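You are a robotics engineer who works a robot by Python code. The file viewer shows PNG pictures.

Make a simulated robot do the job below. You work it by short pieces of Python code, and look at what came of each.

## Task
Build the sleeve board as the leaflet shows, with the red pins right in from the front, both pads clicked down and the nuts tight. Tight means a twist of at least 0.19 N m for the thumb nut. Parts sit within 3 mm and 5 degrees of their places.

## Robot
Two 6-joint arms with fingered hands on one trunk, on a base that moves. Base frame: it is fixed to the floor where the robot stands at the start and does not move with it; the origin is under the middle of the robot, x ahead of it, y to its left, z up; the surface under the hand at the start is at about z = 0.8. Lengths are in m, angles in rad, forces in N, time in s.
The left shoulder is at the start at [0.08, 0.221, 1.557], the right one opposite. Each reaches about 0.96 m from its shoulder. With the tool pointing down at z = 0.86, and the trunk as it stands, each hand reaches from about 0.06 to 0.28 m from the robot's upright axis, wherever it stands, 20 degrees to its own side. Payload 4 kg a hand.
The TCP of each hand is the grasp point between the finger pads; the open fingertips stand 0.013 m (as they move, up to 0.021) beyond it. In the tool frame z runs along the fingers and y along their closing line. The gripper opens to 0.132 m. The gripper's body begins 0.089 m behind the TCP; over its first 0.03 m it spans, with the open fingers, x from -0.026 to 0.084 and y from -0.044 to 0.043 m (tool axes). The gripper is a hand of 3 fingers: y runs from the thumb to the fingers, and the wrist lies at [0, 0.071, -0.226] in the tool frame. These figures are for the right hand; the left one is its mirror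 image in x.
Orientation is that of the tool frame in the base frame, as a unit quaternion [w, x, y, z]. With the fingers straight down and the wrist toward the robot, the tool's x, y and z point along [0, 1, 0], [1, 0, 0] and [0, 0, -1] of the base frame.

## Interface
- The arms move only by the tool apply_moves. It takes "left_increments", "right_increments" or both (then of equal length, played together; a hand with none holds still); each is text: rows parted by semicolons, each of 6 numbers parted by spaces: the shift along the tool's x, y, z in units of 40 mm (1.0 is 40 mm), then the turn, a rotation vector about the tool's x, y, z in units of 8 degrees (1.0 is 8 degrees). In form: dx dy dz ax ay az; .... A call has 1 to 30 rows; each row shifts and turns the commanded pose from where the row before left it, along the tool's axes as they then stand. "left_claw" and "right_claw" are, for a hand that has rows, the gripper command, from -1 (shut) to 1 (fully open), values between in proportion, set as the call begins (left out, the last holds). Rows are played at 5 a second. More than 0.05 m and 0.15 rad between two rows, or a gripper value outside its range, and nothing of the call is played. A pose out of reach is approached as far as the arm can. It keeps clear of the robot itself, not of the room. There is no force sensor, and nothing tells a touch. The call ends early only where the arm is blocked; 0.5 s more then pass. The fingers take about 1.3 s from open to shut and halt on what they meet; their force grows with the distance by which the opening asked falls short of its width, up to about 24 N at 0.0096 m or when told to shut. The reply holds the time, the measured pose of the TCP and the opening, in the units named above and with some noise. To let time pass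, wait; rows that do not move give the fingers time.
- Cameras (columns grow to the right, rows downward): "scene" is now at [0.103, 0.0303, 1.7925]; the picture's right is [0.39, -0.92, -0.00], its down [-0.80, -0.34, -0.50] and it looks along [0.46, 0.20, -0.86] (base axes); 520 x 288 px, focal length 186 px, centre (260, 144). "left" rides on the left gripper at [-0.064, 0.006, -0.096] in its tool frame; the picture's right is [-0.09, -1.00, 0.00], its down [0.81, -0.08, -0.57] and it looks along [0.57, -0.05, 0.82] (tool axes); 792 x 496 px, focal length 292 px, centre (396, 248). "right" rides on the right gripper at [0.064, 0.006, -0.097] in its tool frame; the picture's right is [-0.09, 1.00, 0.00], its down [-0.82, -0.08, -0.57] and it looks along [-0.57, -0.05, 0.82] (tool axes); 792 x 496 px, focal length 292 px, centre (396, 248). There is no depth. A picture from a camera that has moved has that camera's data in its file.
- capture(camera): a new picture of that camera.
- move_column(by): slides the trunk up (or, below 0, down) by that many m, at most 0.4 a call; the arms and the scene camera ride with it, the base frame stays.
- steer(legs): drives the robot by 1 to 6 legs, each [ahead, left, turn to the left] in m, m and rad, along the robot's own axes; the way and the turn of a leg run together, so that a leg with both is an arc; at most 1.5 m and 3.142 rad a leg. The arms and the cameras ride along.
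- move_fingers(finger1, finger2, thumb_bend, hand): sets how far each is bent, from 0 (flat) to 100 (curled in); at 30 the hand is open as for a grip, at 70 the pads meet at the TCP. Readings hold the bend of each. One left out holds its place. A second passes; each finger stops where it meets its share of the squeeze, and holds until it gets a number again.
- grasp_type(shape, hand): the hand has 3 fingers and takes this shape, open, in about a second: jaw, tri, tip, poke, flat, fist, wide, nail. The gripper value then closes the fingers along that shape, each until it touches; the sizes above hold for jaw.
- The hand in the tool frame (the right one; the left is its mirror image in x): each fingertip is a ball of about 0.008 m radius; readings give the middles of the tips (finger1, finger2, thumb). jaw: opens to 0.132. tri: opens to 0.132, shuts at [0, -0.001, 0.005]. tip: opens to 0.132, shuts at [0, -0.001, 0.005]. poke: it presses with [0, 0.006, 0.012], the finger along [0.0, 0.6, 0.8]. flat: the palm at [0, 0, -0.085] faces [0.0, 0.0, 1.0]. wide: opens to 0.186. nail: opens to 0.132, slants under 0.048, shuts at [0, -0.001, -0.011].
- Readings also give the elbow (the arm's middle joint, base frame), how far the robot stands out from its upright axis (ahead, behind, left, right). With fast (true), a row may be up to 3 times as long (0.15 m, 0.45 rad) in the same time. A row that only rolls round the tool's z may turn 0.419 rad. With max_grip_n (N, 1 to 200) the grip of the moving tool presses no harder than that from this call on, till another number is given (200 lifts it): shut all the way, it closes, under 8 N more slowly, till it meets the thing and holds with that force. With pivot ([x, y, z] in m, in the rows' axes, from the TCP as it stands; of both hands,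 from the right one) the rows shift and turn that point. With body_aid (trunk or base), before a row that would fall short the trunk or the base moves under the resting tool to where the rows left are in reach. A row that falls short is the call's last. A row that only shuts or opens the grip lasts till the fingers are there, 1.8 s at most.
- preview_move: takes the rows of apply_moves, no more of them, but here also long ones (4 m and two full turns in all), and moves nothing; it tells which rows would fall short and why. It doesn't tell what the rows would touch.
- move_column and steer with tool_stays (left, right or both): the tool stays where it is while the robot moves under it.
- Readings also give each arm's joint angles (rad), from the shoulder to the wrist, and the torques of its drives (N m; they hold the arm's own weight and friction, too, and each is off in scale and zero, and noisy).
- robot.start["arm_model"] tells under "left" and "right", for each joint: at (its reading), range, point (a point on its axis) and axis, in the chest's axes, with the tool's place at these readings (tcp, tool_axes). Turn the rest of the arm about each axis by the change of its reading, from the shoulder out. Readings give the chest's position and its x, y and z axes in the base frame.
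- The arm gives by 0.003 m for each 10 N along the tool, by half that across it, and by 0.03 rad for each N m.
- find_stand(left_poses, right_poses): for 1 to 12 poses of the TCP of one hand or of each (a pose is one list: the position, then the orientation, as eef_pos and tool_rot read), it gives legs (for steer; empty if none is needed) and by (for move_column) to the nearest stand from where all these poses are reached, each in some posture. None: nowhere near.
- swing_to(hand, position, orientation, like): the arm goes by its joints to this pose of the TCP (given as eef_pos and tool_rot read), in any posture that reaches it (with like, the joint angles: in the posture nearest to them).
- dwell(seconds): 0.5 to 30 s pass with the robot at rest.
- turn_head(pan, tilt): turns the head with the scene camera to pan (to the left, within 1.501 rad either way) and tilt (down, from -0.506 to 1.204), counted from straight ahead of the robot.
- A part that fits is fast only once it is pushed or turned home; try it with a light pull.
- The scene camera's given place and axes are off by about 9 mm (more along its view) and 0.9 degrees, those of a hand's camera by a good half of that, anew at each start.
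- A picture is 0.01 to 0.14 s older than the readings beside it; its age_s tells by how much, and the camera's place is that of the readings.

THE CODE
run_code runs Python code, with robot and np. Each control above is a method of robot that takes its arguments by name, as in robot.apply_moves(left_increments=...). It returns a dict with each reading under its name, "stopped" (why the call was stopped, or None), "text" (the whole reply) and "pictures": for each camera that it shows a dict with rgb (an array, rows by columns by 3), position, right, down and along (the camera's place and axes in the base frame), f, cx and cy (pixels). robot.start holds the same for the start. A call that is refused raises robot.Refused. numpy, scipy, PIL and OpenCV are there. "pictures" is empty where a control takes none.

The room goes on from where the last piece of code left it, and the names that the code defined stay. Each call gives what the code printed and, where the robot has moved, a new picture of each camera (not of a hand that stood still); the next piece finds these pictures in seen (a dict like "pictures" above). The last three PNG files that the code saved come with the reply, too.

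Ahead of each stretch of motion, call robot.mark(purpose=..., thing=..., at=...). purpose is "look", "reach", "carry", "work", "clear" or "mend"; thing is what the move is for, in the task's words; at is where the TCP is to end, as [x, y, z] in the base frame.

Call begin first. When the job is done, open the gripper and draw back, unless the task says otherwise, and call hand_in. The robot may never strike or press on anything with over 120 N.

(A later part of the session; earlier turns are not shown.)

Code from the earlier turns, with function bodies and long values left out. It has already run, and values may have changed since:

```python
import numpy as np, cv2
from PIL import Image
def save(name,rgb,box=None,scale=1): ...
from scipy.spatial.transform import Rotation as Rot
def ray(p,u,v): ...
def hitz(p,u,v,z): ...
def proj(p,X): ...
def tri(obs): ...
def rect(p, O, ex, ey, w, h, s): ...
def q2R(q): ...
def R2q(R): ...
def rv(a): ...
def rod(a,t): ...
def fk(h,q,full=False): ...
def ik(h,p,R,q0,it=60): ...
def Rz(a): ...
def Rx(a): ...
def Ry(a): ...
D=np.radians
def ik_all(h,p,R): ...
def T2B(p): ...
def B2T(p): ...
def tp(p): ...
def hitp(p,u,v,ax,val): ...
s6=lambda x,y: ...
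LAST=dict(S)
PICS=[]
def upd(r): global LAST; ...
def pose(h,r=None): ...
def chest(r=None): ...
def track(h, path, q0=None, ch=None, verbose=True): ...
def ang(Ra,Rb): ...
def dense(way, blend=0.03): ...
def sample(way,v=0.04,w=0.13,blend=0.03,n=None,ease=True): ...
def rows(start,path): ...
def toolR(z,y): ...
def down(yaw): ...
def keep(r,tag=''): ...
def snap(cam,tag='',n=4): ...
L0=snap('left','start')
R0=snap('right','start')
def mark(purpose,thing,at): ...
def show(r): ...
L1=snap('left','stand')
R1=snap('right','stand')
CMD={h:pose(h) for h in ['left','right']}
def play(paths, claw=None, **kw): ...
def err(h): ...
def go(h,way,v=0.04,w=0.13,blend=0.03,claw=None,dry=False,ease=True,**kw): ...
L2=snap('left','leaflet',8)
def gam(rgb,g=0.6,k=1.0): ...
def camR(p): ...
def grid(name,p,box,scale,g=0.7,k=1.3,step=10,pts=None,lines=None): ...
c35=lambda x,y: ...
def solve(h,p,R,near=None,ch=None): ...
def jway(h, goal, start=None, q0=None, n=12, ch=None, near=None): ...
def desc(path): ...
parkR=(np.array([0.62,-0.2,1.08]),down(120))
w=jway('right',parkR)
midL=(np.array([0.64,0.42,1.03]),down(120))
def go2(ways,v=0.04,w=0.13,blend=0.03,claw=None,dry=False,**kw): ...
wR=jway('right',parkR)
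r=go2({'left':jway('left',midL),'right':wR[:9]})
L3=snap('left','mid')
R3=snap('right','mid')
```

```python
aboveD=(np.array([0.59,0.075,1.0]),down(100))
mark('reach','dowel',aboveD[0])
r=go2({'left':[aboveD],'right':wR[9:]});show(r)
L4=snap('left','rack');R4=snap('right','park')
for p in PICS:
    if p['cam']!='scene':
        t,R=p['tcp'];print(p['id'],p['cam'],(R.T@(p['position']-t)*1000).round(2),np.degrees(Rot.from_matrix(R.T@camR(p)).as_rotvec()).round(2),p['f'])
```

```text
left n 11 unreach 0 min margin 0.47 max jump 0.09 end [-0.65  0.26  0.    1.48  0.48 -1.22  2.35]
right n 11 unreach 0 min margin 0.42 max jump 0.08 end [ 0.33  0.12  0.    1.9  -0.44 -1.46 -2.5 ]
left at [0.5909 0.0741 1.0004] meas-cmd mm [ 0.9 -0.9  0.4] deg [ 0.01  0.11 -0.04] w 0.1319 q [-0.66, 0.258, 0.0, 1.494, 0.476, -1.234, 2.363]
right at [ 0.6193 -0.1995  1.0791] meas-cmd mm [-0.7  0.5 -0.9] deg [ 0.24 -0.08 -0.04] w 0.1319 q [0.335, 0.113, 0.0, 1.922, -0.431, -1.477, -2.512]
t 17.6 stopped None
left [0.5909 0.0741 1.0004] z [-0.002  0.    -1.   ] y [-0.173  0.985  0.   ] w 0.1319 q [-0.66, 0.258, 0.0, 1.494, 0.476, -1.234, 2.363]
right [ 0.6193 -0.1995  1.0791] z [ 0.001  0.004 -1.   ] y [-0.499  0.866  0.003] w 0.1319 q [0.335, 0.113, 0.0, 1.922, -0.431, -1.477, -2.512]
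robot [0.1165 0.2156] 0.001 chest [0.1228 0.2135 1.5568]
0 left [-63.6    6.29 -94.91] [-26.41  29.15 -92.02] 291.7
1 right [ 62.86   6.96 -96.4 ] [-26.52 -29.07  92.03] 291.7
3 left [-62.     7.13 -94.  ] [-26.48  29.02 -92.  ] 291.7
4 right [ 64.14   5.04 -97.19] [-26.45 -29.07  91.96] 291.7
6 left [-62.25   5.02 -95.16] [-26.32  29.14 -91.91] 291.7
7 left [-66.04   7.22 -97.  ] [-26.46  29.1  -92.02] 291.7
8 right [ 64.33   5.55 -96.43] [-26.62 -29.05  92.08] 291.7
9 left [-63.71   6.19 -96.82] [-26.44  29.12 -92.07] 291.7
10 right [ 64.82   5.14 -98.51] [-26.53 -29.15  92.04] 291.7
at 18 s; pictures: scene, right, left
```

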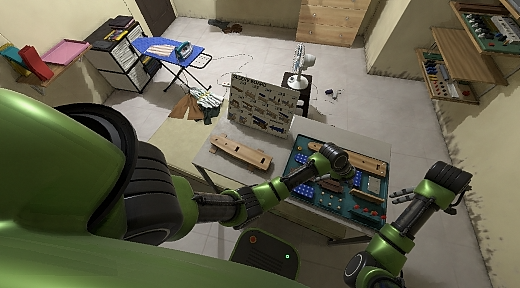

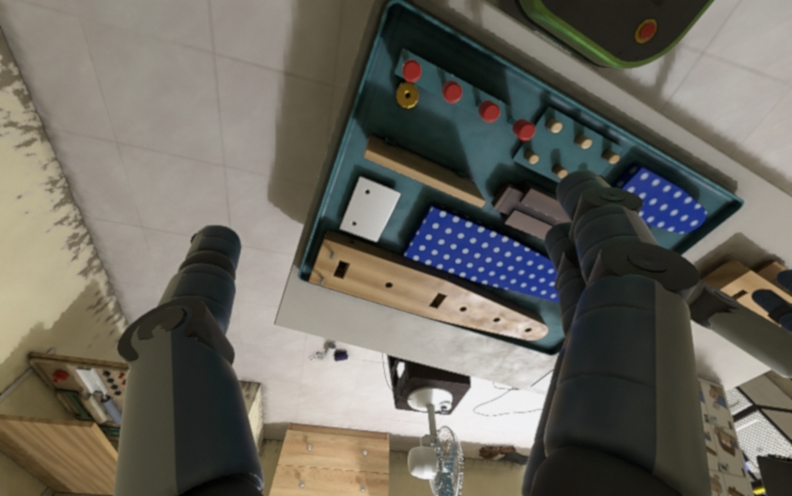

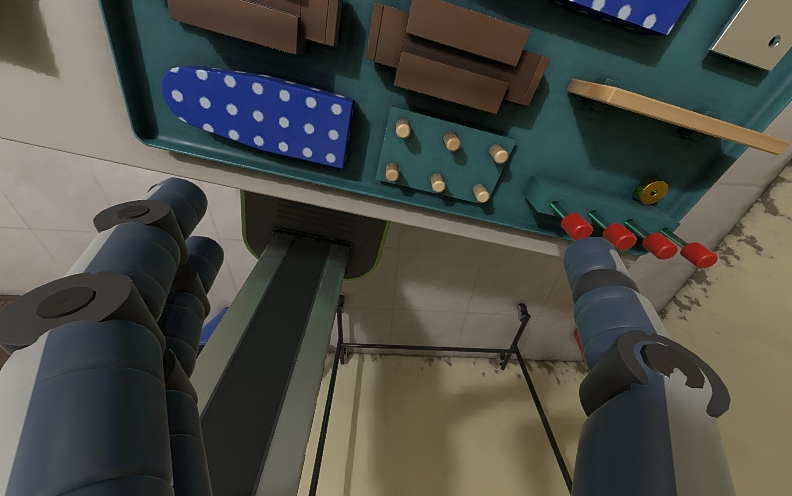

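```python
from scipy import ndimage as ndi
def dots(p):
    im=p['rgb'].astype(float)
    blue=(im[...,2]>im[...,0]*1.8+8)&(im[...,2]>im[...,1]*1.5+5)
    blue=ndi.binary_opening(blue,iterations=1)|blue&ndi.binary_dilation(ndi.binary_opening(blue),iterations=2)
    fill=ndi.binary_fill_holes(blue);lab,n=ndi.label(fill&~blue)
    out=[]
    for i,sl in enumerate(ndi.find_objects(lab)):
        m=lab==i+1;a=m.sum()
        if a<8 or a>2500: continue
        md=ndi.binary_dilation(m,iterations=1);ring=ndi.binary_dilation(m,iterations=2)&~md
        g=im[...,1]
        bg=np.median(g[ring]);pk=np.percentile(g[m],85)
        if pk-bg<25: continue
        w=np.clip((g-bg)/(pk-bg)-0.1,0,0.8)*md
        ys,xs=np.nonzero(md);ww=w[ys,xs]
        out.append([(xs*ww).sum()/ww.sum(),(ys*ww).sum()/ww.sum(),a])
    return np.array(out).reshape(-1,3)
HP=[L0,L3,L4,R0,R1,R3,R4]
import PIL.ImageDraw as ImageDraw
im=Image.new('RGB',(1200,900),'white');dr=ImageDraw.Draw(im)
cols=['red','orange','magenta','blue','cyan','green','black']
for p,c in zip(HP,cols):
    p['dots']=dots(p);print(p['id'],len(p['dots']))
    for u,v,a in p['dots']:
        X=hitz(p,u,v,0.815);x=(0.33-X[1])*2400;y=(0.85-X[0])*2400;dr.ellipse([x-3,y-3,x+3,y+3],fill=c)
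im.save('a.png')
```

```text
0 53
7 69
9 18
1 2
4 65
8 46
10 49
at 18 s; pictures: a.png
```

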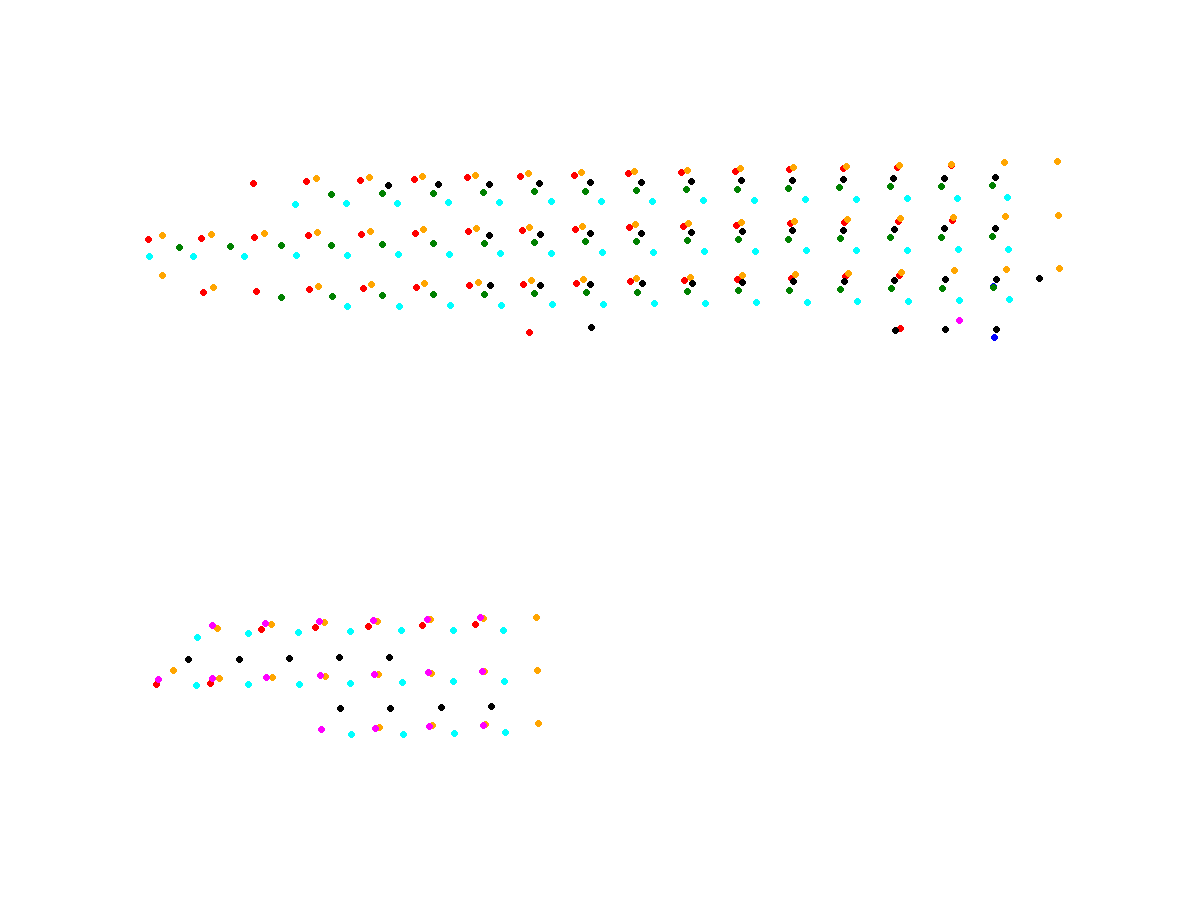

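```python
from scipy.optimize import least_squares
def index_dots(p,big,small):
    # big/small: (x of index0, spacing, y of centre row at x=600 or 350) in the plot's pixels
    res=[]
    xy=np.array([[(0.33-X[1])*2400,(0.85-X[0])*2400] for X in [hitz(p,u,v,0.815) for u,v,a in p['dots']]])
    for g,spec in (('big',big),('small',small)):
        if spec is None: continue
        x0,s,yc=spec;sel=np.where((xy[:,1]<450)==(g=='big'))[0]
        xm=600 if g=='big' else 350
        ij=np.c_[(xy[sel,0]-x0)/s,-(xy[sel,1]-yc+0.015*(xy[sel,0]-xm))/s];I=ij.round()
        ok=(I[:,0]>=0)&(I[:,0]<=(16 if g=='big' else 6))&(np.abs(ij-I).max(1)<0.3)
        for k in np.where(ok)[0]: res.append((g,int(I[k,0]),int(I[k,1]),*p['dots'][sel[k],:2]))
    p['grid']=res
index_dots(L0,(148,53.4,228),(156,53.4,681));index_dots(L3,(211,53,225),(219,53,675));index_dots(L4,None,(158,54,675))
index_dots(R1,(193,51,253),(196,51.3,683));index_dots(R3,(179,50.8,241),None);index_dots(R4,(185,50.6,233),(188,50.3,657))
for p in [L0,L3,L4,R1,R3,R4]:
    for g in ['big','small']:
        a=np.array([x[1:] for x in p['grid'] if x[0]==g])
        if len(a)<5: continue
        H,m=cv2.findHomography(a[:,:2],a[:,2:],cv2.RANSAC,1.0);e=np.linalg.norm(cv2.perspectiveTransform(a[None,:,:2],H)[0]-a[:,2:],axis=1)
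        print(p['id'],g,len(a),np.median(e).round(2),e.max().round(2))
        p['grid']=[x for x in p['grid'] if x[0]!=g]+[(g,int(x[0]),int(x[1]),x[2],x[3]) for x,ee in zip(a,e) if ee<0.6]
for p in [L0,L3,L4]: pass
grid('a.png',L4,(150,0,790,290),2.5,step=20)
grid('b.png',R4,(290,0,760,370),3.2,step=20)
```

```text
0 big 46 0.05 2.96
0 small 7 0.02 0.06
7 big 48 0.05 0.5
7 small 18 0.05 1.11
9 small 17 0.09 0.45
4 big 46 0.04 0.12
4 small 18 0.1 1.65
8 big 46 0.04 0.24
10 big 39 0.06 2.11
10 small 9 0.02 0.07
at 18 s; pictures: a.png, b.png
```

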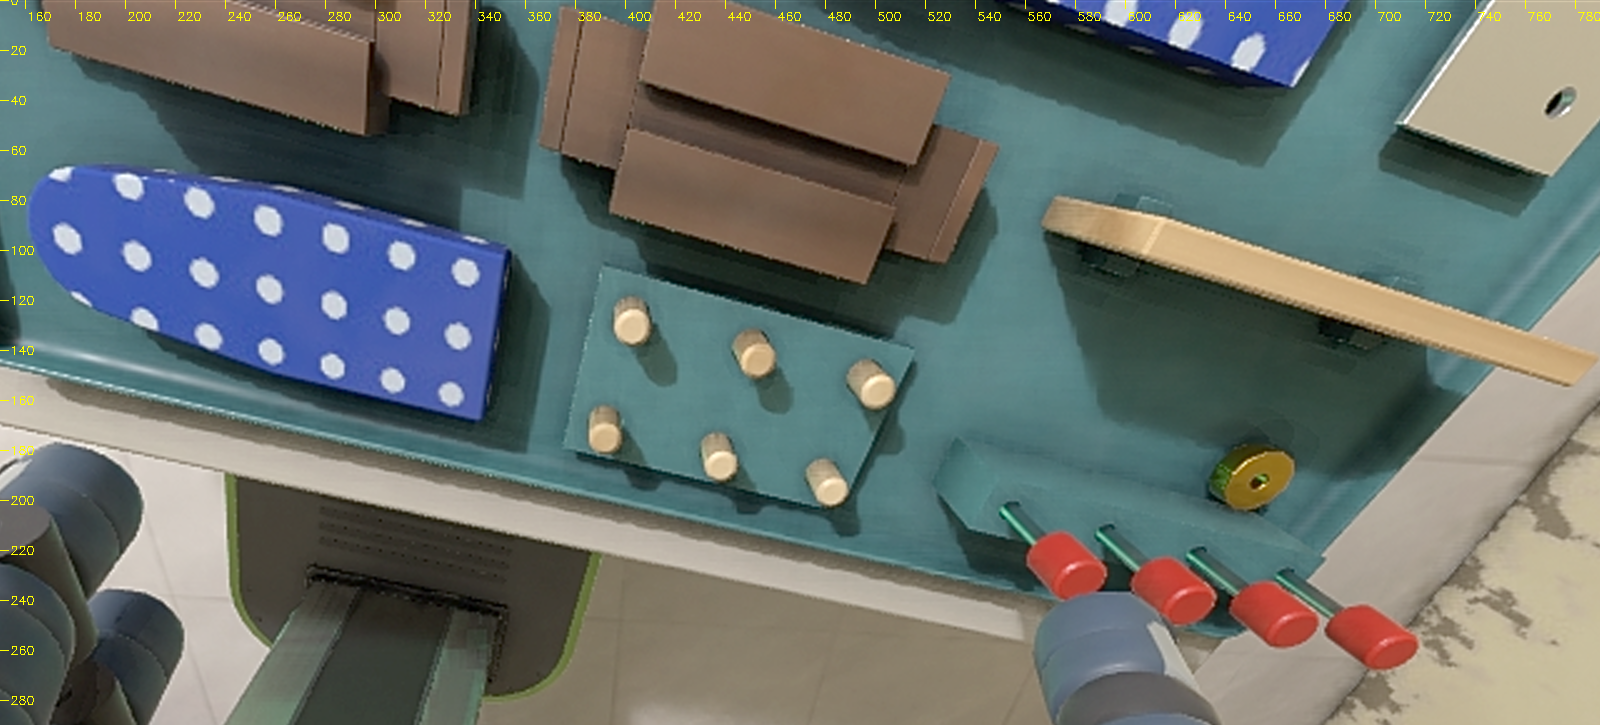

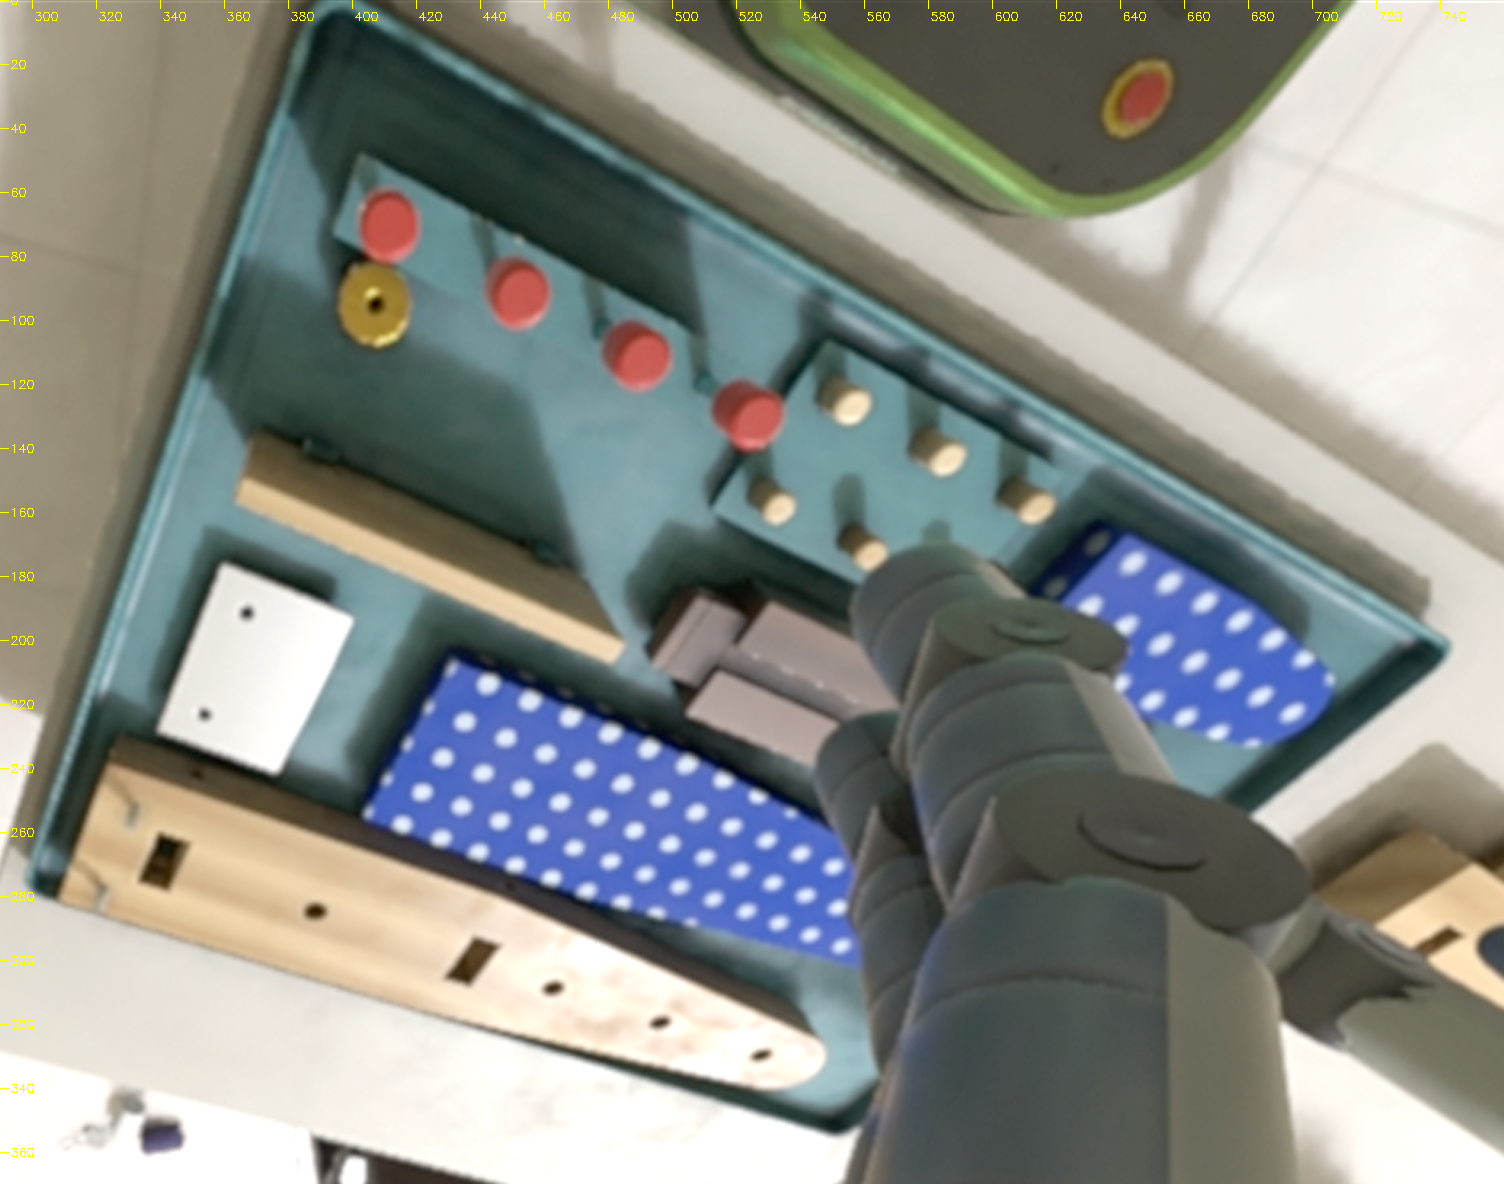

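```python
def gray(p): 
    return cv2.cvtColor(p['rgb'],cv2.COLOR_RGB2GRAY)
def planeH(p,O,ex,ey,s):
    src=np.array([[0,0],[300,0],[300,200],[0,200]],np.float32)
    X=np.array(O)+src[:,:1]/s*np.array(ex)+src[:,1:]/s*np.array(ey)
    return cv2.getPerspectiveTransform(src,proj(p,X).astype(np.float32)).astype(float)
a=D(25);O=[0.84+0.33*np.sin(a),0.80,0.8+0.33*np.cos(a)];ex=[0,-1,0];ey=[-np.sin(a),0,-np.cos(a)]
def nrm(g):
    g=g.astype(np.float32);m=cv2.GaussianBlur(g,(0,0),12);return np.clip(128+100*(g-m)/(m+3),0,255).astype(np.uint8)
def wp(p,H): return nrm(cv2.warpPerspective(gray(p),H,(750,520),flags=cv2.INTER_CUBIC|cv2.WARP_INVERSE_MAP))
H2=planeH(L2,O,ex,ey,1500);ref=wp(L2,H2)
sift=cv2.SIFT_create();k2,d2=sift.detectAndCompute(ref,None)
OBS={}  # name -> list of (pic,u,v,sigma)
refb=cv2.GaussianBlur(ref,(0,0),1.5)
pts=cv2.goodFeaturesToTrack(refb,120,0.03,22)
tiles=[ref]
for p in [L0,L1,R3]:
    H=planeH(p,O,ex,ey,1500);im=wp(p,H);k,d=sift.detectAndCompute(im,None)
    ms=[m for m,n in cv2.BFMatcher().knnMatch(d2,d,k=2) if m.distance<0.85*n.distance and np.linalg.norm(np.subtract(k2[m.queryIdx].pt,k[m.trainIdx].pt))<70]
    G,inl=cv2.findHomography(np.float32([k2[m.queryIdx].pt for m in ms]),np.float32([k[m.trainIdx].pt for m in ms]),cv2.RANSAC,2.0)
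    H=H@G
    for it in range(3):
        im=cv2.GaussianBlur(wp(p,H),(0,0),1.5)
        nx,st,er=cv2.calcOpticalFlowPyrLK(refb,im,pts,None,winSize=(31,31),maxLevel=1)
        ncc=np.array([cv2.matchTemplate(cv2.getRectSubPix(refb,(31,31),tuple(map(float,a_[0]))),cv2.getRectSubPix(im,(31,31),tuple(map(float,b_[0]))),cv2.TM_CCOEFF_NORMED)[0,0] for a_,b_ in zip(pts,nx)])
        ok=(st[:,0]==1)&(ncc>0.88)&(np.linalg.norm(nx-pts,axis=2)[:,0]<5)
        G,inl2=cv2.findHomography(pts[ok],nx[ok],cv2.RANSAC,0.8);Hl=H;H=H@G
    idx=np.where(ok)[0][inl2[:,0]==1];print(p['id'],len(ms),inl.sum(),len(idx))
    for i in idx:
        nm='leaf%d'%i
        if nm not in OBS: OBS[nm]=[(L2,*cv2.perspectiveTransform(pts[i][None].astype(float),H2)[0,0],0.25)]
        OBS[nm].append((p,*cv2.perspectiveTransform(nx[i][None].astype(float),Hl)[0,0],0.25))
    tiles.append(im)
Image.fromarray(np.vstack([np.hstack(tiles[:2]),np.hstack(tiles[2:])])).save('a.png');print(len(OBS))
```

```text
0 159 135 47
3 310 279 46
8 54 28 23
61
at 18 s; pictures: a.png
```

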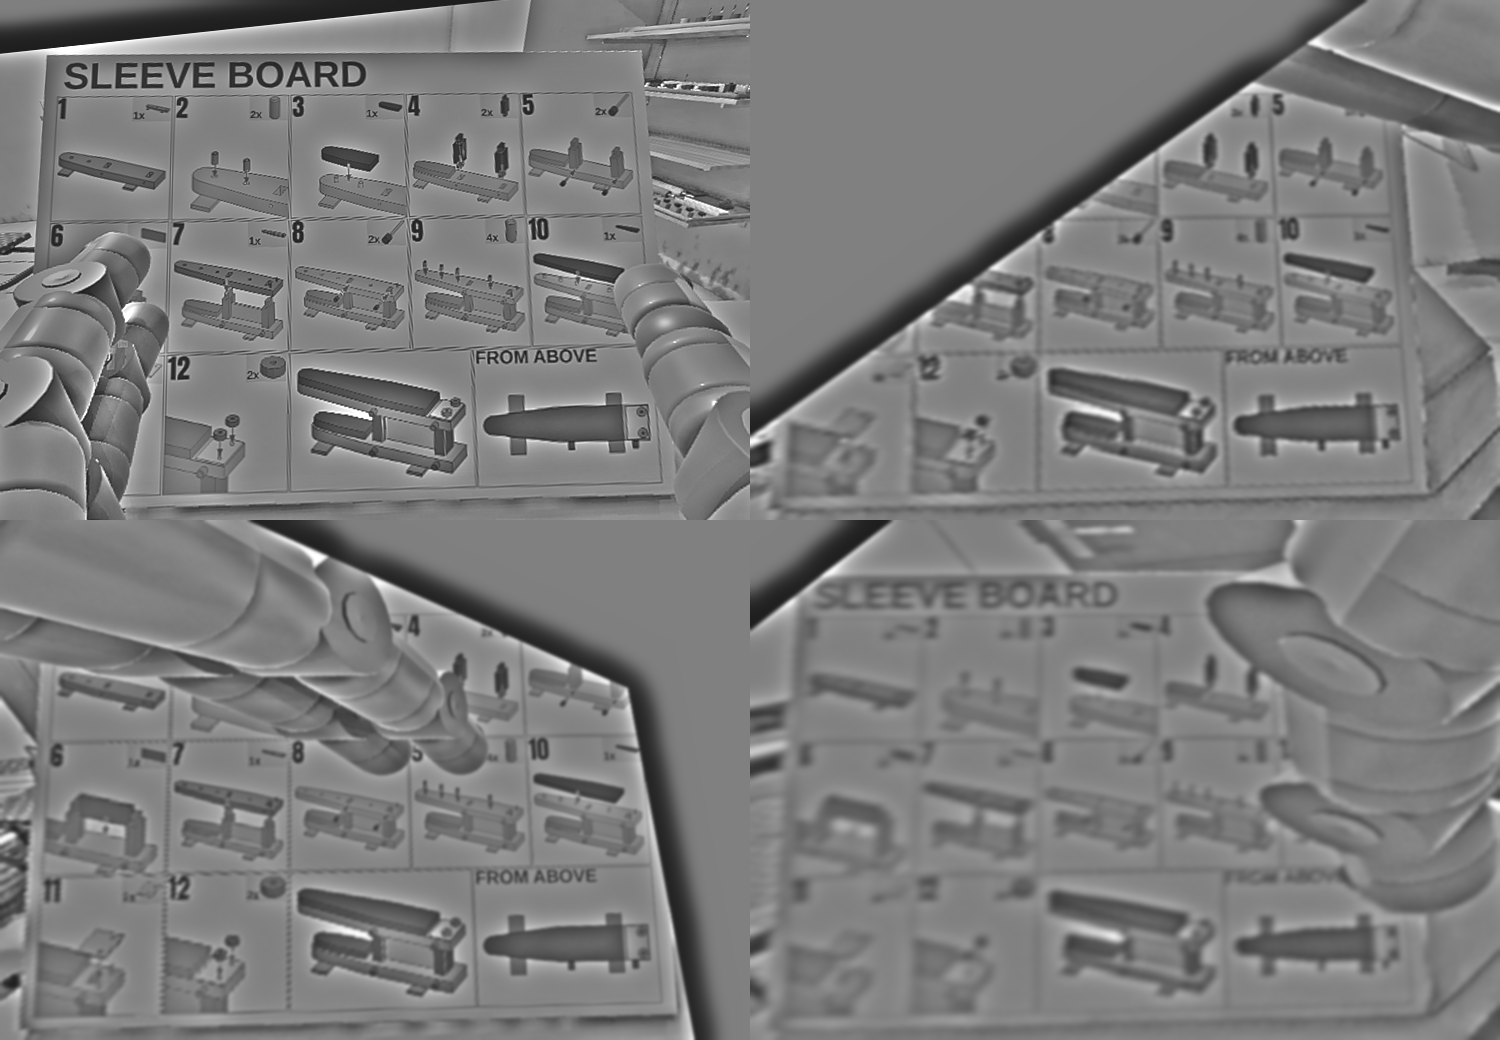

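```python
from scipy.sparse import lil_matrix
for p in PICS:
    p.setdefault('gpos',p['position'].copy());p.setdefault('gR',camR(p))
MN={}
for h in ['left','right']:
    ps=[p for p in PICS if p['cam']==h]
    MN[h]=(np.array([-0.064,0.006,-0.096]) if h=='left' else np.array([0.064,0.006,-0.097]),Rot.from_matrix([p['tcp'][1].T@p['gR'] for p in ps]).mean().as_matrix())
MC={h:(MN[h][0].copy(),MN[h][1].copy()) for h in MN}
FS={'left':1.0,'right':1.0}
def setcam(p,t,R):
    m=MC[p['cam']];p['position']=t+R@m[0];C=R@m[1];p['right'],p['down'],p['along']=C.T;p['tool']=(t,R);p['f']=291.7*FS[p['cam']]
def BA(pics,OBS,st=0.0006,sr=0.0012,sct=0.001,scr=0.0006,sf=0.0005,verbose=True):
    ids={p['id']:i for i,p in enumerate(pics)};n=len(pics)
    names=[k for k,v in OBS.items() if sum(o[0]['id'] in ids for o in v)>=2]
    ob=np.array([(ids[o[0]['id']],j,o[1],o[2],o[3]) for j,k in enumerate(names) for o in OBS[k] if o[0]['id'] in ids]).reshape(-1,5)
    X0=np.array([tri([o[:3] for o in OBS[k] if o[0]['id'] in ids])[0] for k in names]).reshape(-1,3)
    gr=np.array([(ids[p['id']],g[0]=='small',*g[1:]) for p in pics for g in p.get('grid',[])],float)
    side=np.array([p['cam']=='right' for p in pics],int)
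    T0=np.array([p['tcp'][0] for p in pics]);R0_=np.array([p['tcp'][1] for p in pics])
    GT=np.array([p['gpos'] for p in pics]);GR=np.array([p['gR'] for p in pics])
    Mt=np.array([MN['left'][0],MN['right'][0]]);MR=np.array([MN['left'][1],MN['right'][1]])
    o=14+10+12
    def un(x):
        mt=Mt+x[:6].reshape(2,3);mR=Rot.from_rotvec(x[6:12].reshape(2,3)).as_matrix()@MR
        d=x[o:o+6*n].reshape(n,6);T=T0+d[:,:3];R=Rot.from_rotvec(d[:,3:]).as_matrix()@R0_
        return mt,mR,d,T,R,x[o+6*n:].reshape(-1,3)
    def res(x,parts=False):
        mt,mR,d,T,R,X=un(x);ct=T+np.einsum('nij,nj->ni',R,mt[side]);cR=R@mR[side];f=291.7*(1+x[12:14])[side]
        def pr(i,P):
            v=np.einsum('nji,nj->ni',cR[i],P-ct[i]);return v[:,:2]/v[:,2:]*f[i,None]+[396,248]
        i=ob[:,0].astype(int);r1=(pr(i,X[ob[:,1].astype(int)])-ob[:,2:4])/ob[:,4:]
        G=x[14:24].reshape(2,5)[gr[:,1].astype(int)];a=-gr[:,2]*G[:,4];b=gr[:,3]*G[:,4]
        P=np.c_[G[:,0]+b*np.cos(G[:,3])-a*np.sin(G[:,3]),G[:,1]+b*np.sin(G[:,3])+a*np.cos(G[:,3]),G[:,2]]
        r2=(pr(gr[:,0].astype(int),P)-gr[:,4:6])/0.15
        nt=Mt+x[24:30].reshape(2,3);nR=Rot.from_rotvec(x[30:36].reshape(2,3)).as_matrix()@MR
        r3=d/np.r_[[st]*3,[sr]*3]
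        r4=np.c_[(T+np.einsum('nij,nj->ni',R,nt[side])-GT)/sct,Rot.from_matrix(R@nR[side]@GR.transpose(0,2,1)).as_rotvec()/scr]
        r5=np.r_[x[:6]/0.005,x[6:12]/0.01,x[12:14]/sf,x[24:30]/0.0003,x[30:36]/0.002]
        if parts: return r1,r2,r3,r4
        rb=lambda r:r/np.sqrt(np.sqrt(1+(r/2.5)**2))
        return np.r_[rb(r1.ravel()),rb(r2.ravel()),r3.ravel(),r4.ravel(),r5]
    x=np.r_[np.zeros(14),0.75,0.26,0.82,0.01,0.0217,0.567,0.255,0.82,0.01,0.0217,np.zeros(12+6*n),X0.ravel()]
    s=least_squares(res,x,x_scale=0.001,max_nfev=30);x=s.x
    cov=np.linalg.inv(s.jac.T@s.jac);sd=np.sqrt(np.diag(cov))
    mt,mR,d,T,R,X=un(x);r1,r2,r3,r4=res(x,True)
    for k,h in enumerate(['left','right']):
        MC[h]=(mt[k],mR[k]);FS[h]=1+x[12+k]
        print(h,'dt mm',(x[3*k:3*k+3]*1e3).round(2),'+-',(sd[3*k:3*k+3]*1e3).round(2),'drot deg',np.degrees(x[6+3*k:9+3*k]).round(2),'+-',np.degrees(sd[6+3*k:9+3*k]).round(2),'f',FS[h].round(4))
    print('grids',x[14:24].reshape(2,5).round(4),'rms',r1.std().round(2),r2.std().round(2))
    for i,p in enumerate(pics):
        setcam(p,T[i],R[i])
        if verbose: print(p['id'],p['cam'],'true-tcp',(d[i,:3]*1e3).round(1),np.degrees(d[i,3:]).round(2),'true-cam',(r4[i,:3]*sct*1e3).round(1),np.degrees(r4[i,3:]*scr).round(2))
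    return dict(zip(names,X)),x
HP=[L0,L1,L2,L3,L4,R1,R3,R4]
PT,xx=BA(HP,OBS)
PT,xx=BA(HP,OBS,sf=0.02)
```

```text
left dt mm [ 2.22 -0.77 11.54] +- [0.32 0.32 0.46] drot deg [0.2  0.16 0.33] +- [0.04 0.04 0.05] f 1.0002
right dt mm [ 0.6   1.15 -1.12] +- [0.45 0.43 0.56] drot deg [-0.22 -0.32 -0.41] +- [0.04 0.05 0.05] f 0.9999
grids [[0.7445 0.2513 0.8238 0.0176 0.0208]
 [0.5715 0.2489 0.8238 0.0182 0.0208]] rms 0.21 0.48
0 left true-tcp [ 0.4 -0.5  0.2] [0.   0.02 0.05] true-cam [-0.2 -0.7  1. ] [-0.01 -0.01  0.01]
3 left true-tcp [ 0.   0.3 -0.4] [-0.04 -0.05  0.  ] true-cam [-1.9 -1.5  0.8] [-0.04  0.03  0.04]
6 left true-tcp [ 1.  -0.2 -1. ] [ 0.08 -0.04 -0.1 ] true-cam [0.2 1.  0.5] [ 0.01 -0.01  0.02]
7 left true-tcp [0.5 0.6 0.3] [ 0.01  0.06 -0.02] true-cam [-0.7 -1.5 -0.9] [-0.01  0.02 -0.04]
9 left true-tcp [-0.2 -0.2  0.7] [0.01 0.01 0.04] true-cam [-0.  -0.3 -0.2] [-0.01 -0.   -0.02]
4 right true-tcp [-0.7  0.3 -0.7] [0.04 0.03 0.04] true-cam [ 0.2  0.1 -0.8] [-0.01 -0.02 -0.03]
8 right true-tcp [-0.3 -0.1 -0.1] [0.08 0.   0.  ] true-cam [-0.2 -0.2  0.6] [-0.02  0.02  0.02]
10 right true-tcp [0.1 0.4 1. ] [-0.01 -0.06 -0.01] true-cam [ 0.2  1.4 -0.5] [ 0.01 -0.01  0.01]
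left dt mm [ 2.03 -0.71 11.37] +- [0.39 0.33 0.5 ] drot deg [0.21 0.18 0.32] +- [0.04 0.04 0.05] f 1.0011
right dt mm [ 0.38  1.25 -0.96] +- [0.55 0.44 0.63] drot deg [-0.21 -0.31 -0.4 ] +- [0.05 0.05 0.06] f 0.9989
grids [[0.7445 0.2513 0.8239 0.0176 0.0208]
 [0.5715 0.2489 0.8238 0.0182 0.0208]] rms 0.21 0.48
0 left true-tcp [ 0.4 -0.5  0.2] [0.   0.02 0.05] true-cam [-0.2 -0.7  1. ] [-0.   -0.01  0.01]
3 left true-tcp [ 0.1  0.3 -0.4] [-0.04 -0.05 -0.  ] true-cam [-1.8 -1.5  0.7] [-0.04  0.02  0.04]
6 left true-tcp [ 1.  -0.2 -1.1] [ 0.08 -0.05 -0.09] true-cam [0.2 1.  0.5] [ 0.01 -0.01  0.02]
7 left true-tcp [0.5 0.6 0.3] [ 0.01  0.06 -0.02] true-cam [-0.7 -1.5 -0.9] [-0.01  0.02 -0.03]
9 left true-tcp [-0.2 -0.2  0.7] [0.01 0.01 0.04] true-cam [-0.  -0.3 -0.2] [-0.01 -0.   -0.02]
4 right true-tcp [-0.7  0.2 -0.7] [0.04 0.03 0.04] true-cam [ 0.1  0.1 -0.8] [-0.02 -0.02 -0.02]
8 right true-tcp [-0.3 -0.1 -0.1] [ 0.08  0.   -0.  ] true-cam [-0.2 -0.2  0.6] [-0.02  0.02  0.01]
10 right true-tcp [0.1 0.4 1. ] [-0.01 -0.06 -0.01] true-cam [ 0.2  1.5 -0.5] [ 0.01 -0.01  0.01]
at 18 s; pictures: none, as the robot has not moved
```

```python
PT,xx=BA(HP,OBS,sf=0.0002,st=0.0005,sct=0.0009,scr=0.0004,verbose=False)
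def fixpic(p):
    t,R=p['tcp'];nt,nR=MN[p['cam']]
    Rc=p['gR']@nR.T
    R2=Rot.from_matrix([R,Rc]).mean(weights=[0.15,0.85]).as_matrix()
    tc=p['gpos']-R2@nt
    setcam(p,0.76*t+0.24*tc,R2);return p
fixpic(R0)
_snap=snap
def snap(cam,tag='',n=4):
    p=_snap(cam,tag,n);p['gpos']=p['position'].copy();p['gR']=camR(p)
    if cam!='scene': fixpic(p)
    return p
grid('a.png',L1,(420,60,792,450),3.5,step=20,g=0.8,k=1.2)
grid('b.png',L3,(90,0,470,220),4,step=20,g=0.8,k=1.2)
grid('c.png',L0,(430,370,590,496),8,step=10,g=0.8,k=1.2)
```

```text
left dt mm [ 2.24 -0.79 11.63] +- [0.27 0.28 0.39] drot deg [0.2  0.16 0.33] +- [0.04 0.04 0.04] f 1.0
right dt mm [ 0.62  1.09 -1.1 ] +- [0.38 0.37 0.48] drot deg [-0.23 -0.32 -0.41] +- [0.04 0.04 0.05] f 1.0
grids [[0.7445 0.2513 0.8238 0.0176 0.0208]
 [0.5715 0.2489 0.8238 0.0183 0.0208]] rms 0.23 0.49
at 18 s; pictures: a.png, b.png, c.png
```

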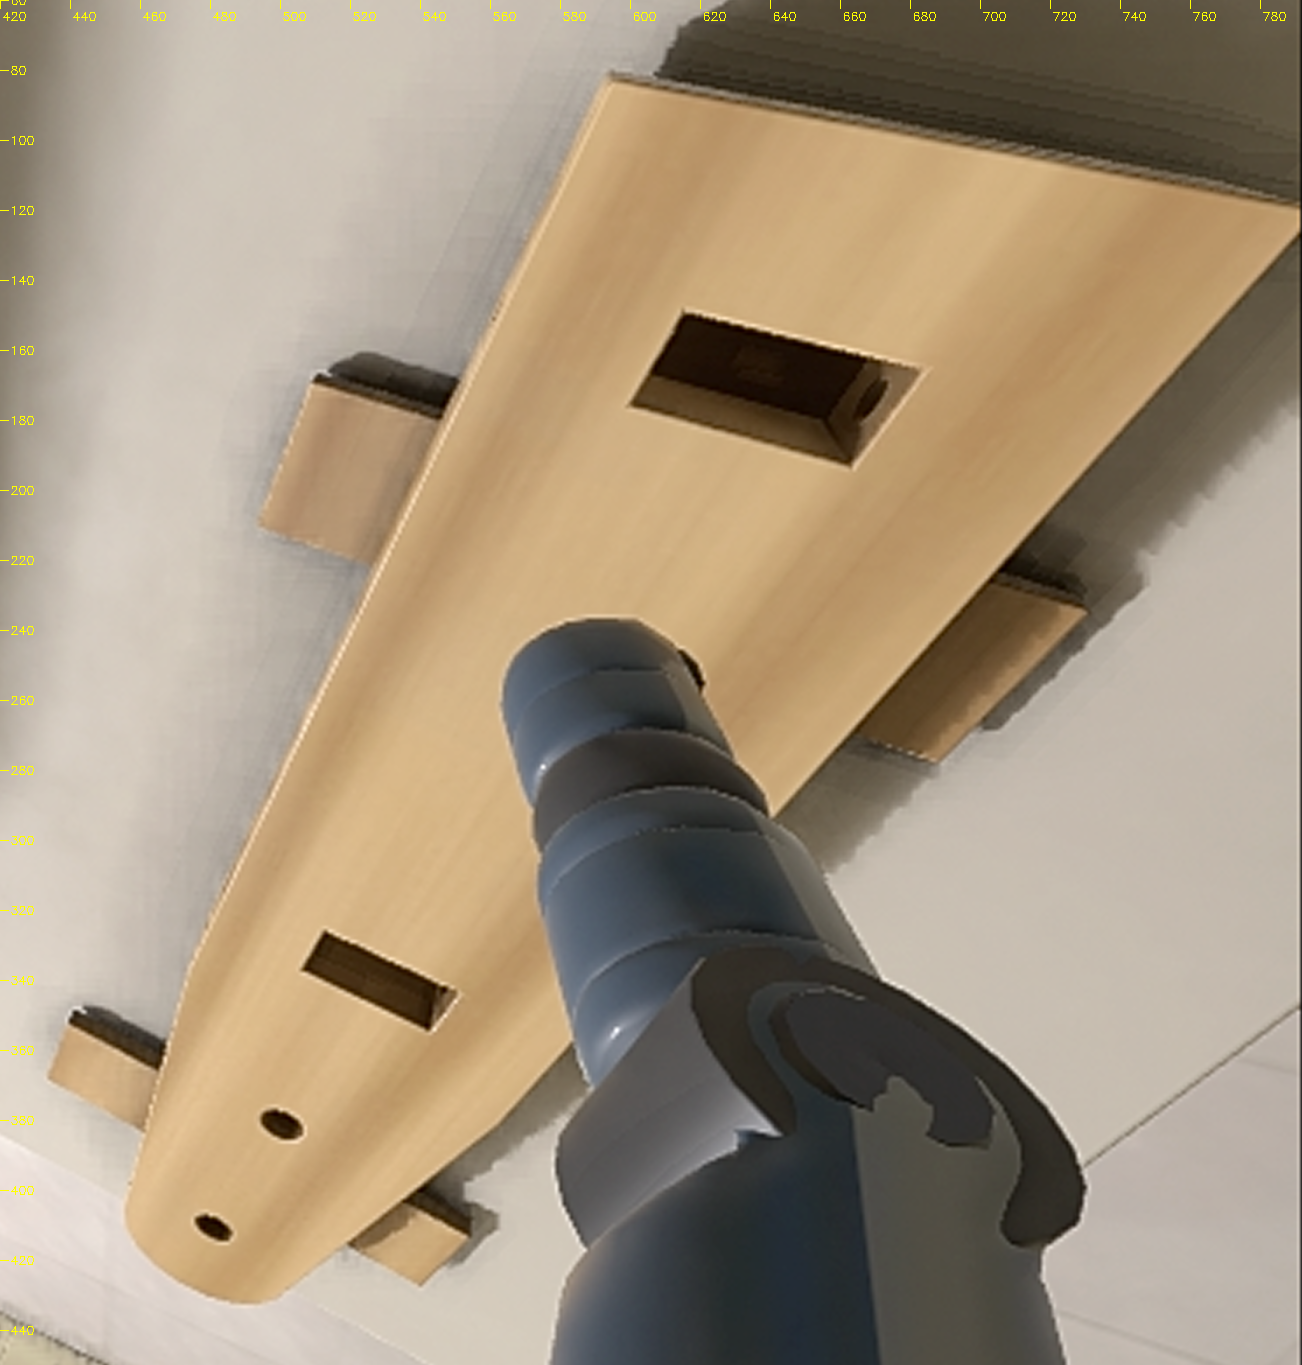

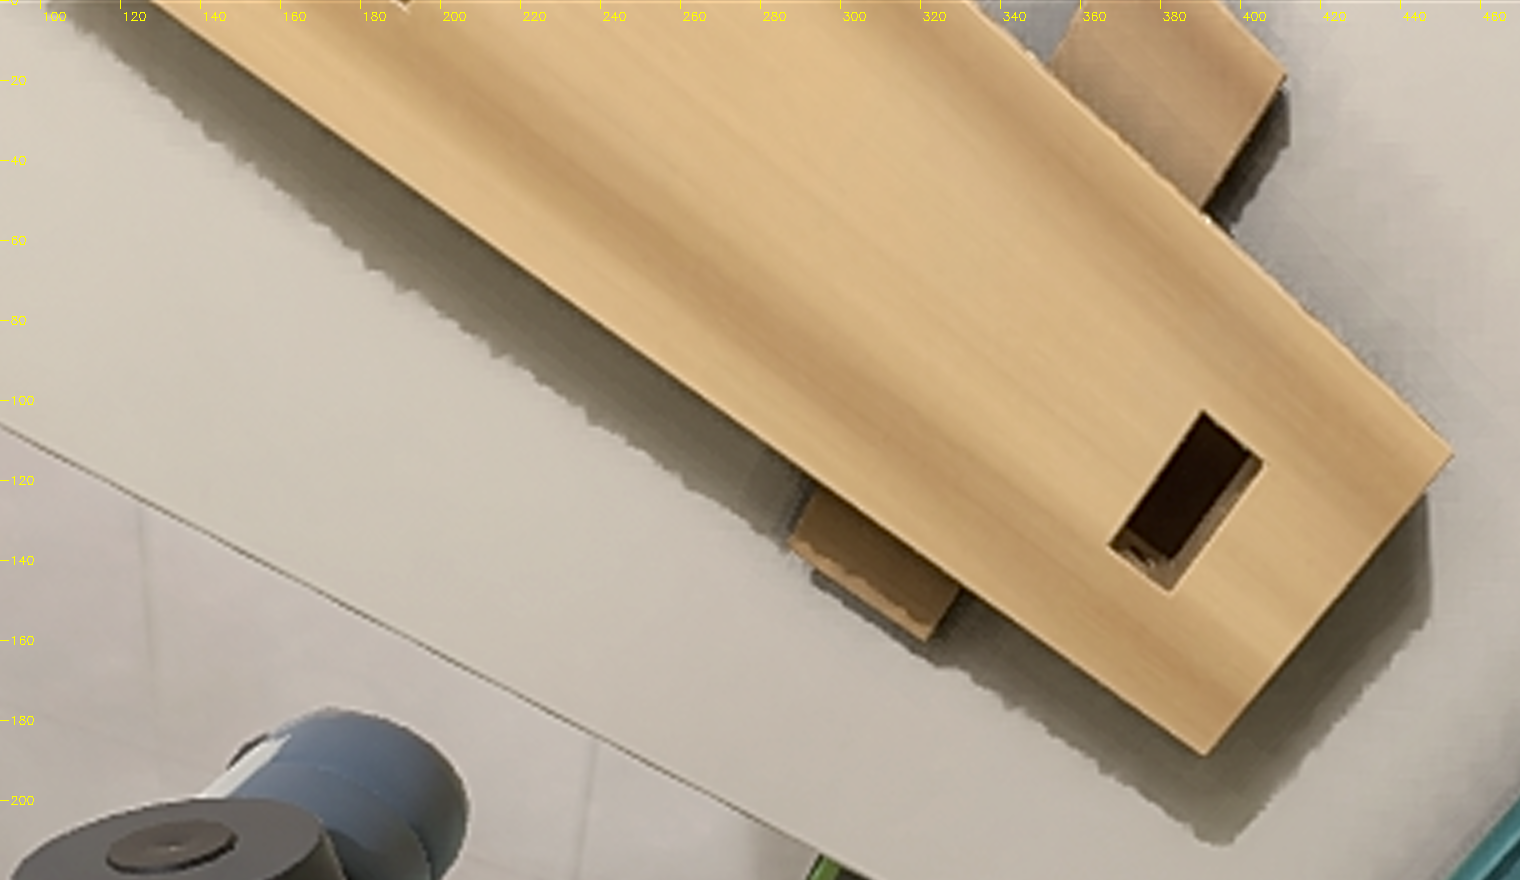

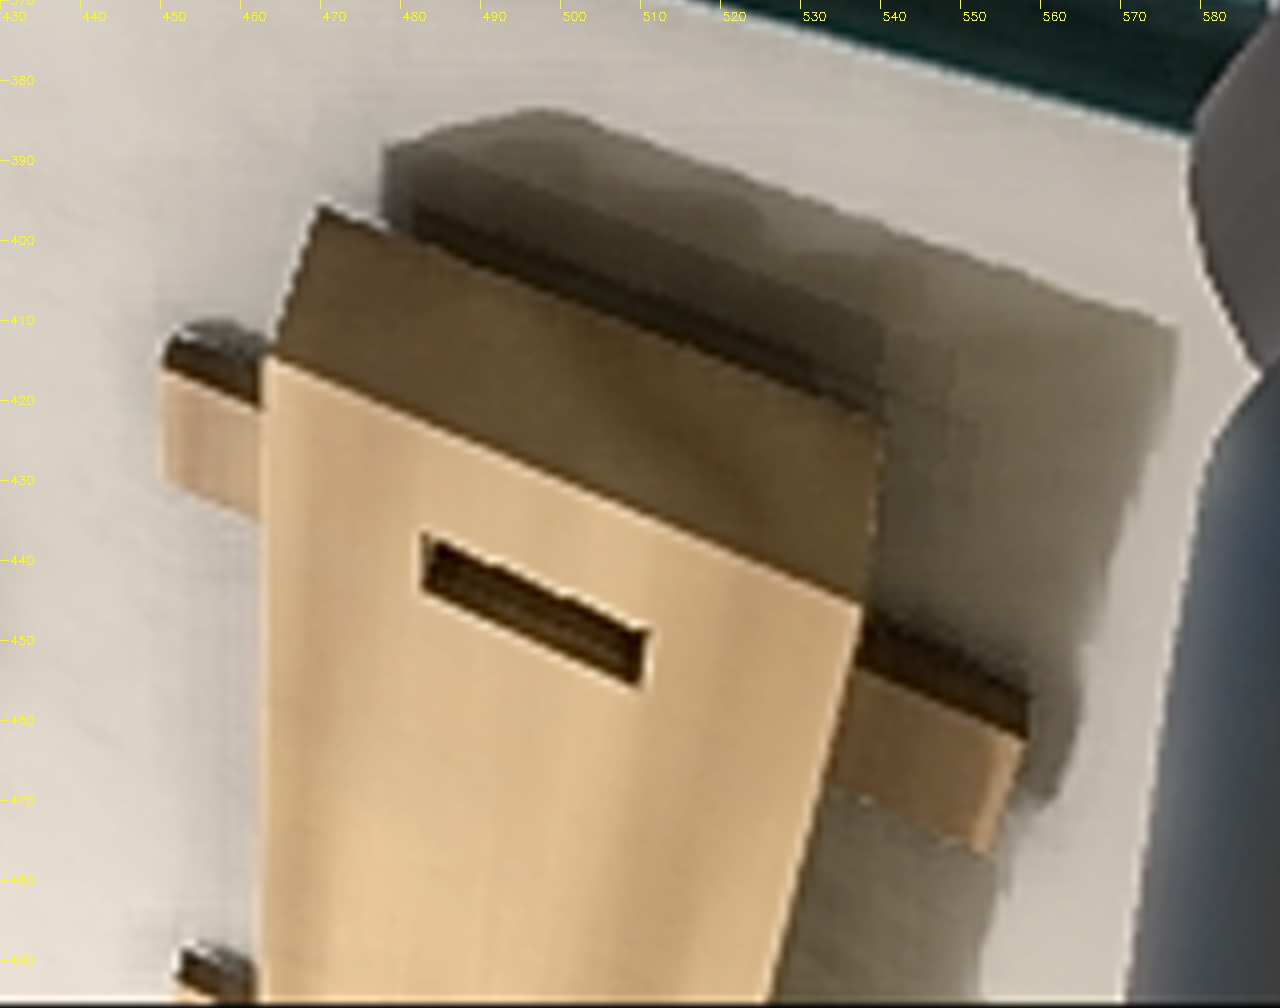

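```python
np.set_printoptions(precision=4,suppress=True,linewidth=160)
def cv(p,x0,y0,s): return lambda x,y:(p,x0+x/s,y0+y/s)
a=cv(L1,420,60,3.5);b=cv(L3,90,0,4);c=cv(L0,430,370,8)
for n,o in dict(m_br=[a(684,310),b(1265,463),c(423,534)],m_fr=[a(926,368),b(1170,593),c(650,629)],m_fl=[a(852,467),b(1108,546),c(639,690)],m_bl=[a(629,405),b(1202,409),c(420,588)],
   cornerB=[a(609,78),b(1453,456),c(262,356)],cornerF=[b(1204,756),c(862,607)],footB=[a(312,384),b(1284,73),c(160,369)],footF=[a(1087,611),b(925,642),c(1028,741)]).items(): print(n,*tri(o))
def blob(p,u,v,r=10,dark=True):
    g=p['rgb'].astype(float).sum(2);x0,y0=int(round(u))-r,int(round(v))-r;w=g[max(y0,0):y0+2*r+1,max(x0,0):x0+2*r+1];x0=max(x0,0);y0=max(y0,0)
    if not dark: w=-w
    bg=np.median(np.r_[w[0],w[-1],w[:,0],w[:,-1]]);pk=np.percentile(w,2)
    m=np.clip(((bg-w)/(bg-pk)-0.25)/0.4,0,1);lab,n=ndi.label(m>0)
    ys,xs=np.nonzero(m>0.9);k=np.argmin((xs+x0-u)**2+(ys+y0-v)**2);m=m*(lab==lab[ys[k],xs[k]])
    ys,xs=np.indices(w.shape);return x0+(xs*m).sum()/m.sum(),y0+(ys*m).sum()/m.sum(),m.sum()
def topview(name,p,x0,x1,y0,y1,z,s=4000,g=0.8,k=1.2,step=0.01,pts=None,lines=None):
    im=gam(rect(p,[x1,y1,z],[0,-1,0],[-1,0,0],y1-y0,x1-x0,s),g,k).copy()
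    for y in np.arange(np.ceil(y0/step)*step,y1,step):
        X=int(round((y1-y)*s));cv2.line(im,(X,0),(X,8),(255,255,0),1);cv2.putText(im,'%d'%round(y*1000),(X+2,20),0,0.35,(255,255,0),1)
    for x in np.arange(np.ceil(x0/step)*step,x1,step):
        Y=int(round((x1-x)*s));cv2.line(im,(0,Y),(8,Y),(255,255,0),1);cv2.putText(im,'%d'%round(x*1000),(10,Y+4),0,0.35,(255,255,0),1)
    if pts is not None:
        for q in pts: cv2.drawMarker(im,(int(round((y1-q[1])*s)),int(round((x1-q[0])*s))),(255,0,255),cv2.MARKER_CROSS,11,1)
    if lines is not None:
        for ln in lines:
            ln=np.array(ln);cv2.polylines(im,[(np.c_[(y1-ln[:,1])*s,(x1-ln[:,0])*s]*16).round().astype(np.int32)],False,(0,255,0),1,cv2.LINE_AA,4)
    if name: Image.fromarray(im).save(name)
    return im
```

```text
m_br [0.6535 0.4159 0.8398] [array([-0.1,  0.2]), array([0.2, 0. ]), array([0.1, 0. ])]
m_fr [0.618  0.4175 0.8391] [array([-0.6, -0.2]), array([-0.1,  0.1]), array([0.1, 0.1])]
m_fl [0.6191 0.435  0.8398] [array([-0.2, -0.4]), array([-0.1, -0.1]), array([0.1, 0.2])]
m_bl [0.6544 0.4333 0.8394] [array([ 0. , -0.2]), array([-0. , -0.1]), array([0.1, 0.1])]
cornerB [0.6788 0.3833 0.8402] [array([ 0.8, -0.1]), array([ 0.7, -0.9]), array([0.4, 0.2])]
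cornerF [0.5894 0.3883 0.8395] [array([ 0., -0.]), array([0., 0.])]
footB [0.7119 0.4522 0.8101] [array([ 0.1, -0.1]), array([ 0.2, -0.4]), array([0.1, 0.1])]
footF [0.5632 0.4596 0.8094] [array([ 0.7, -0.1]), array([-0.1, -0.2]), array([-0.1, -0.1])]
at 18 s; pictures: none, as the robot has not moved
```

```python
ZB=0.8397
for uv in [(500.5,381),(481,410.5)]:
    u,v,a=blob(L1,*uv,10);print(u,v,a,hitz(L1,u,v,ZB))
a=cv(L1,420,60,3.5)
for xy in [(324,930),(459,994),(431,1031),(301,969)]: print(hitz(*a(*xy),ZB))
topview('a.png',L1,0.55,0.73,0.37,0.80,ZB,s=3600)
grid('b.png',L4,(370,100,520,215),10,step=10,g=0.8,k=1.2)
grid('c.png',L0,(540,0,710,200),6,step=10,g=0.8,k=1.2)
```

```text
500.3516249022574 381.2347485000621 74.28827361563518 [0.6494 0.6699 0.8397]
480.890949262211 410.67334753675794 51.65625 [0.6532 0.7401 0.8397]
[0.6625 0.5854 0.8397]
[0.6269 0.5877 0.8397]
[0.6278 0.6045 0.8397]
[0.6635 0.6028 0.8397]
at 18 s; pictures: a.png, b.png, c.png
```

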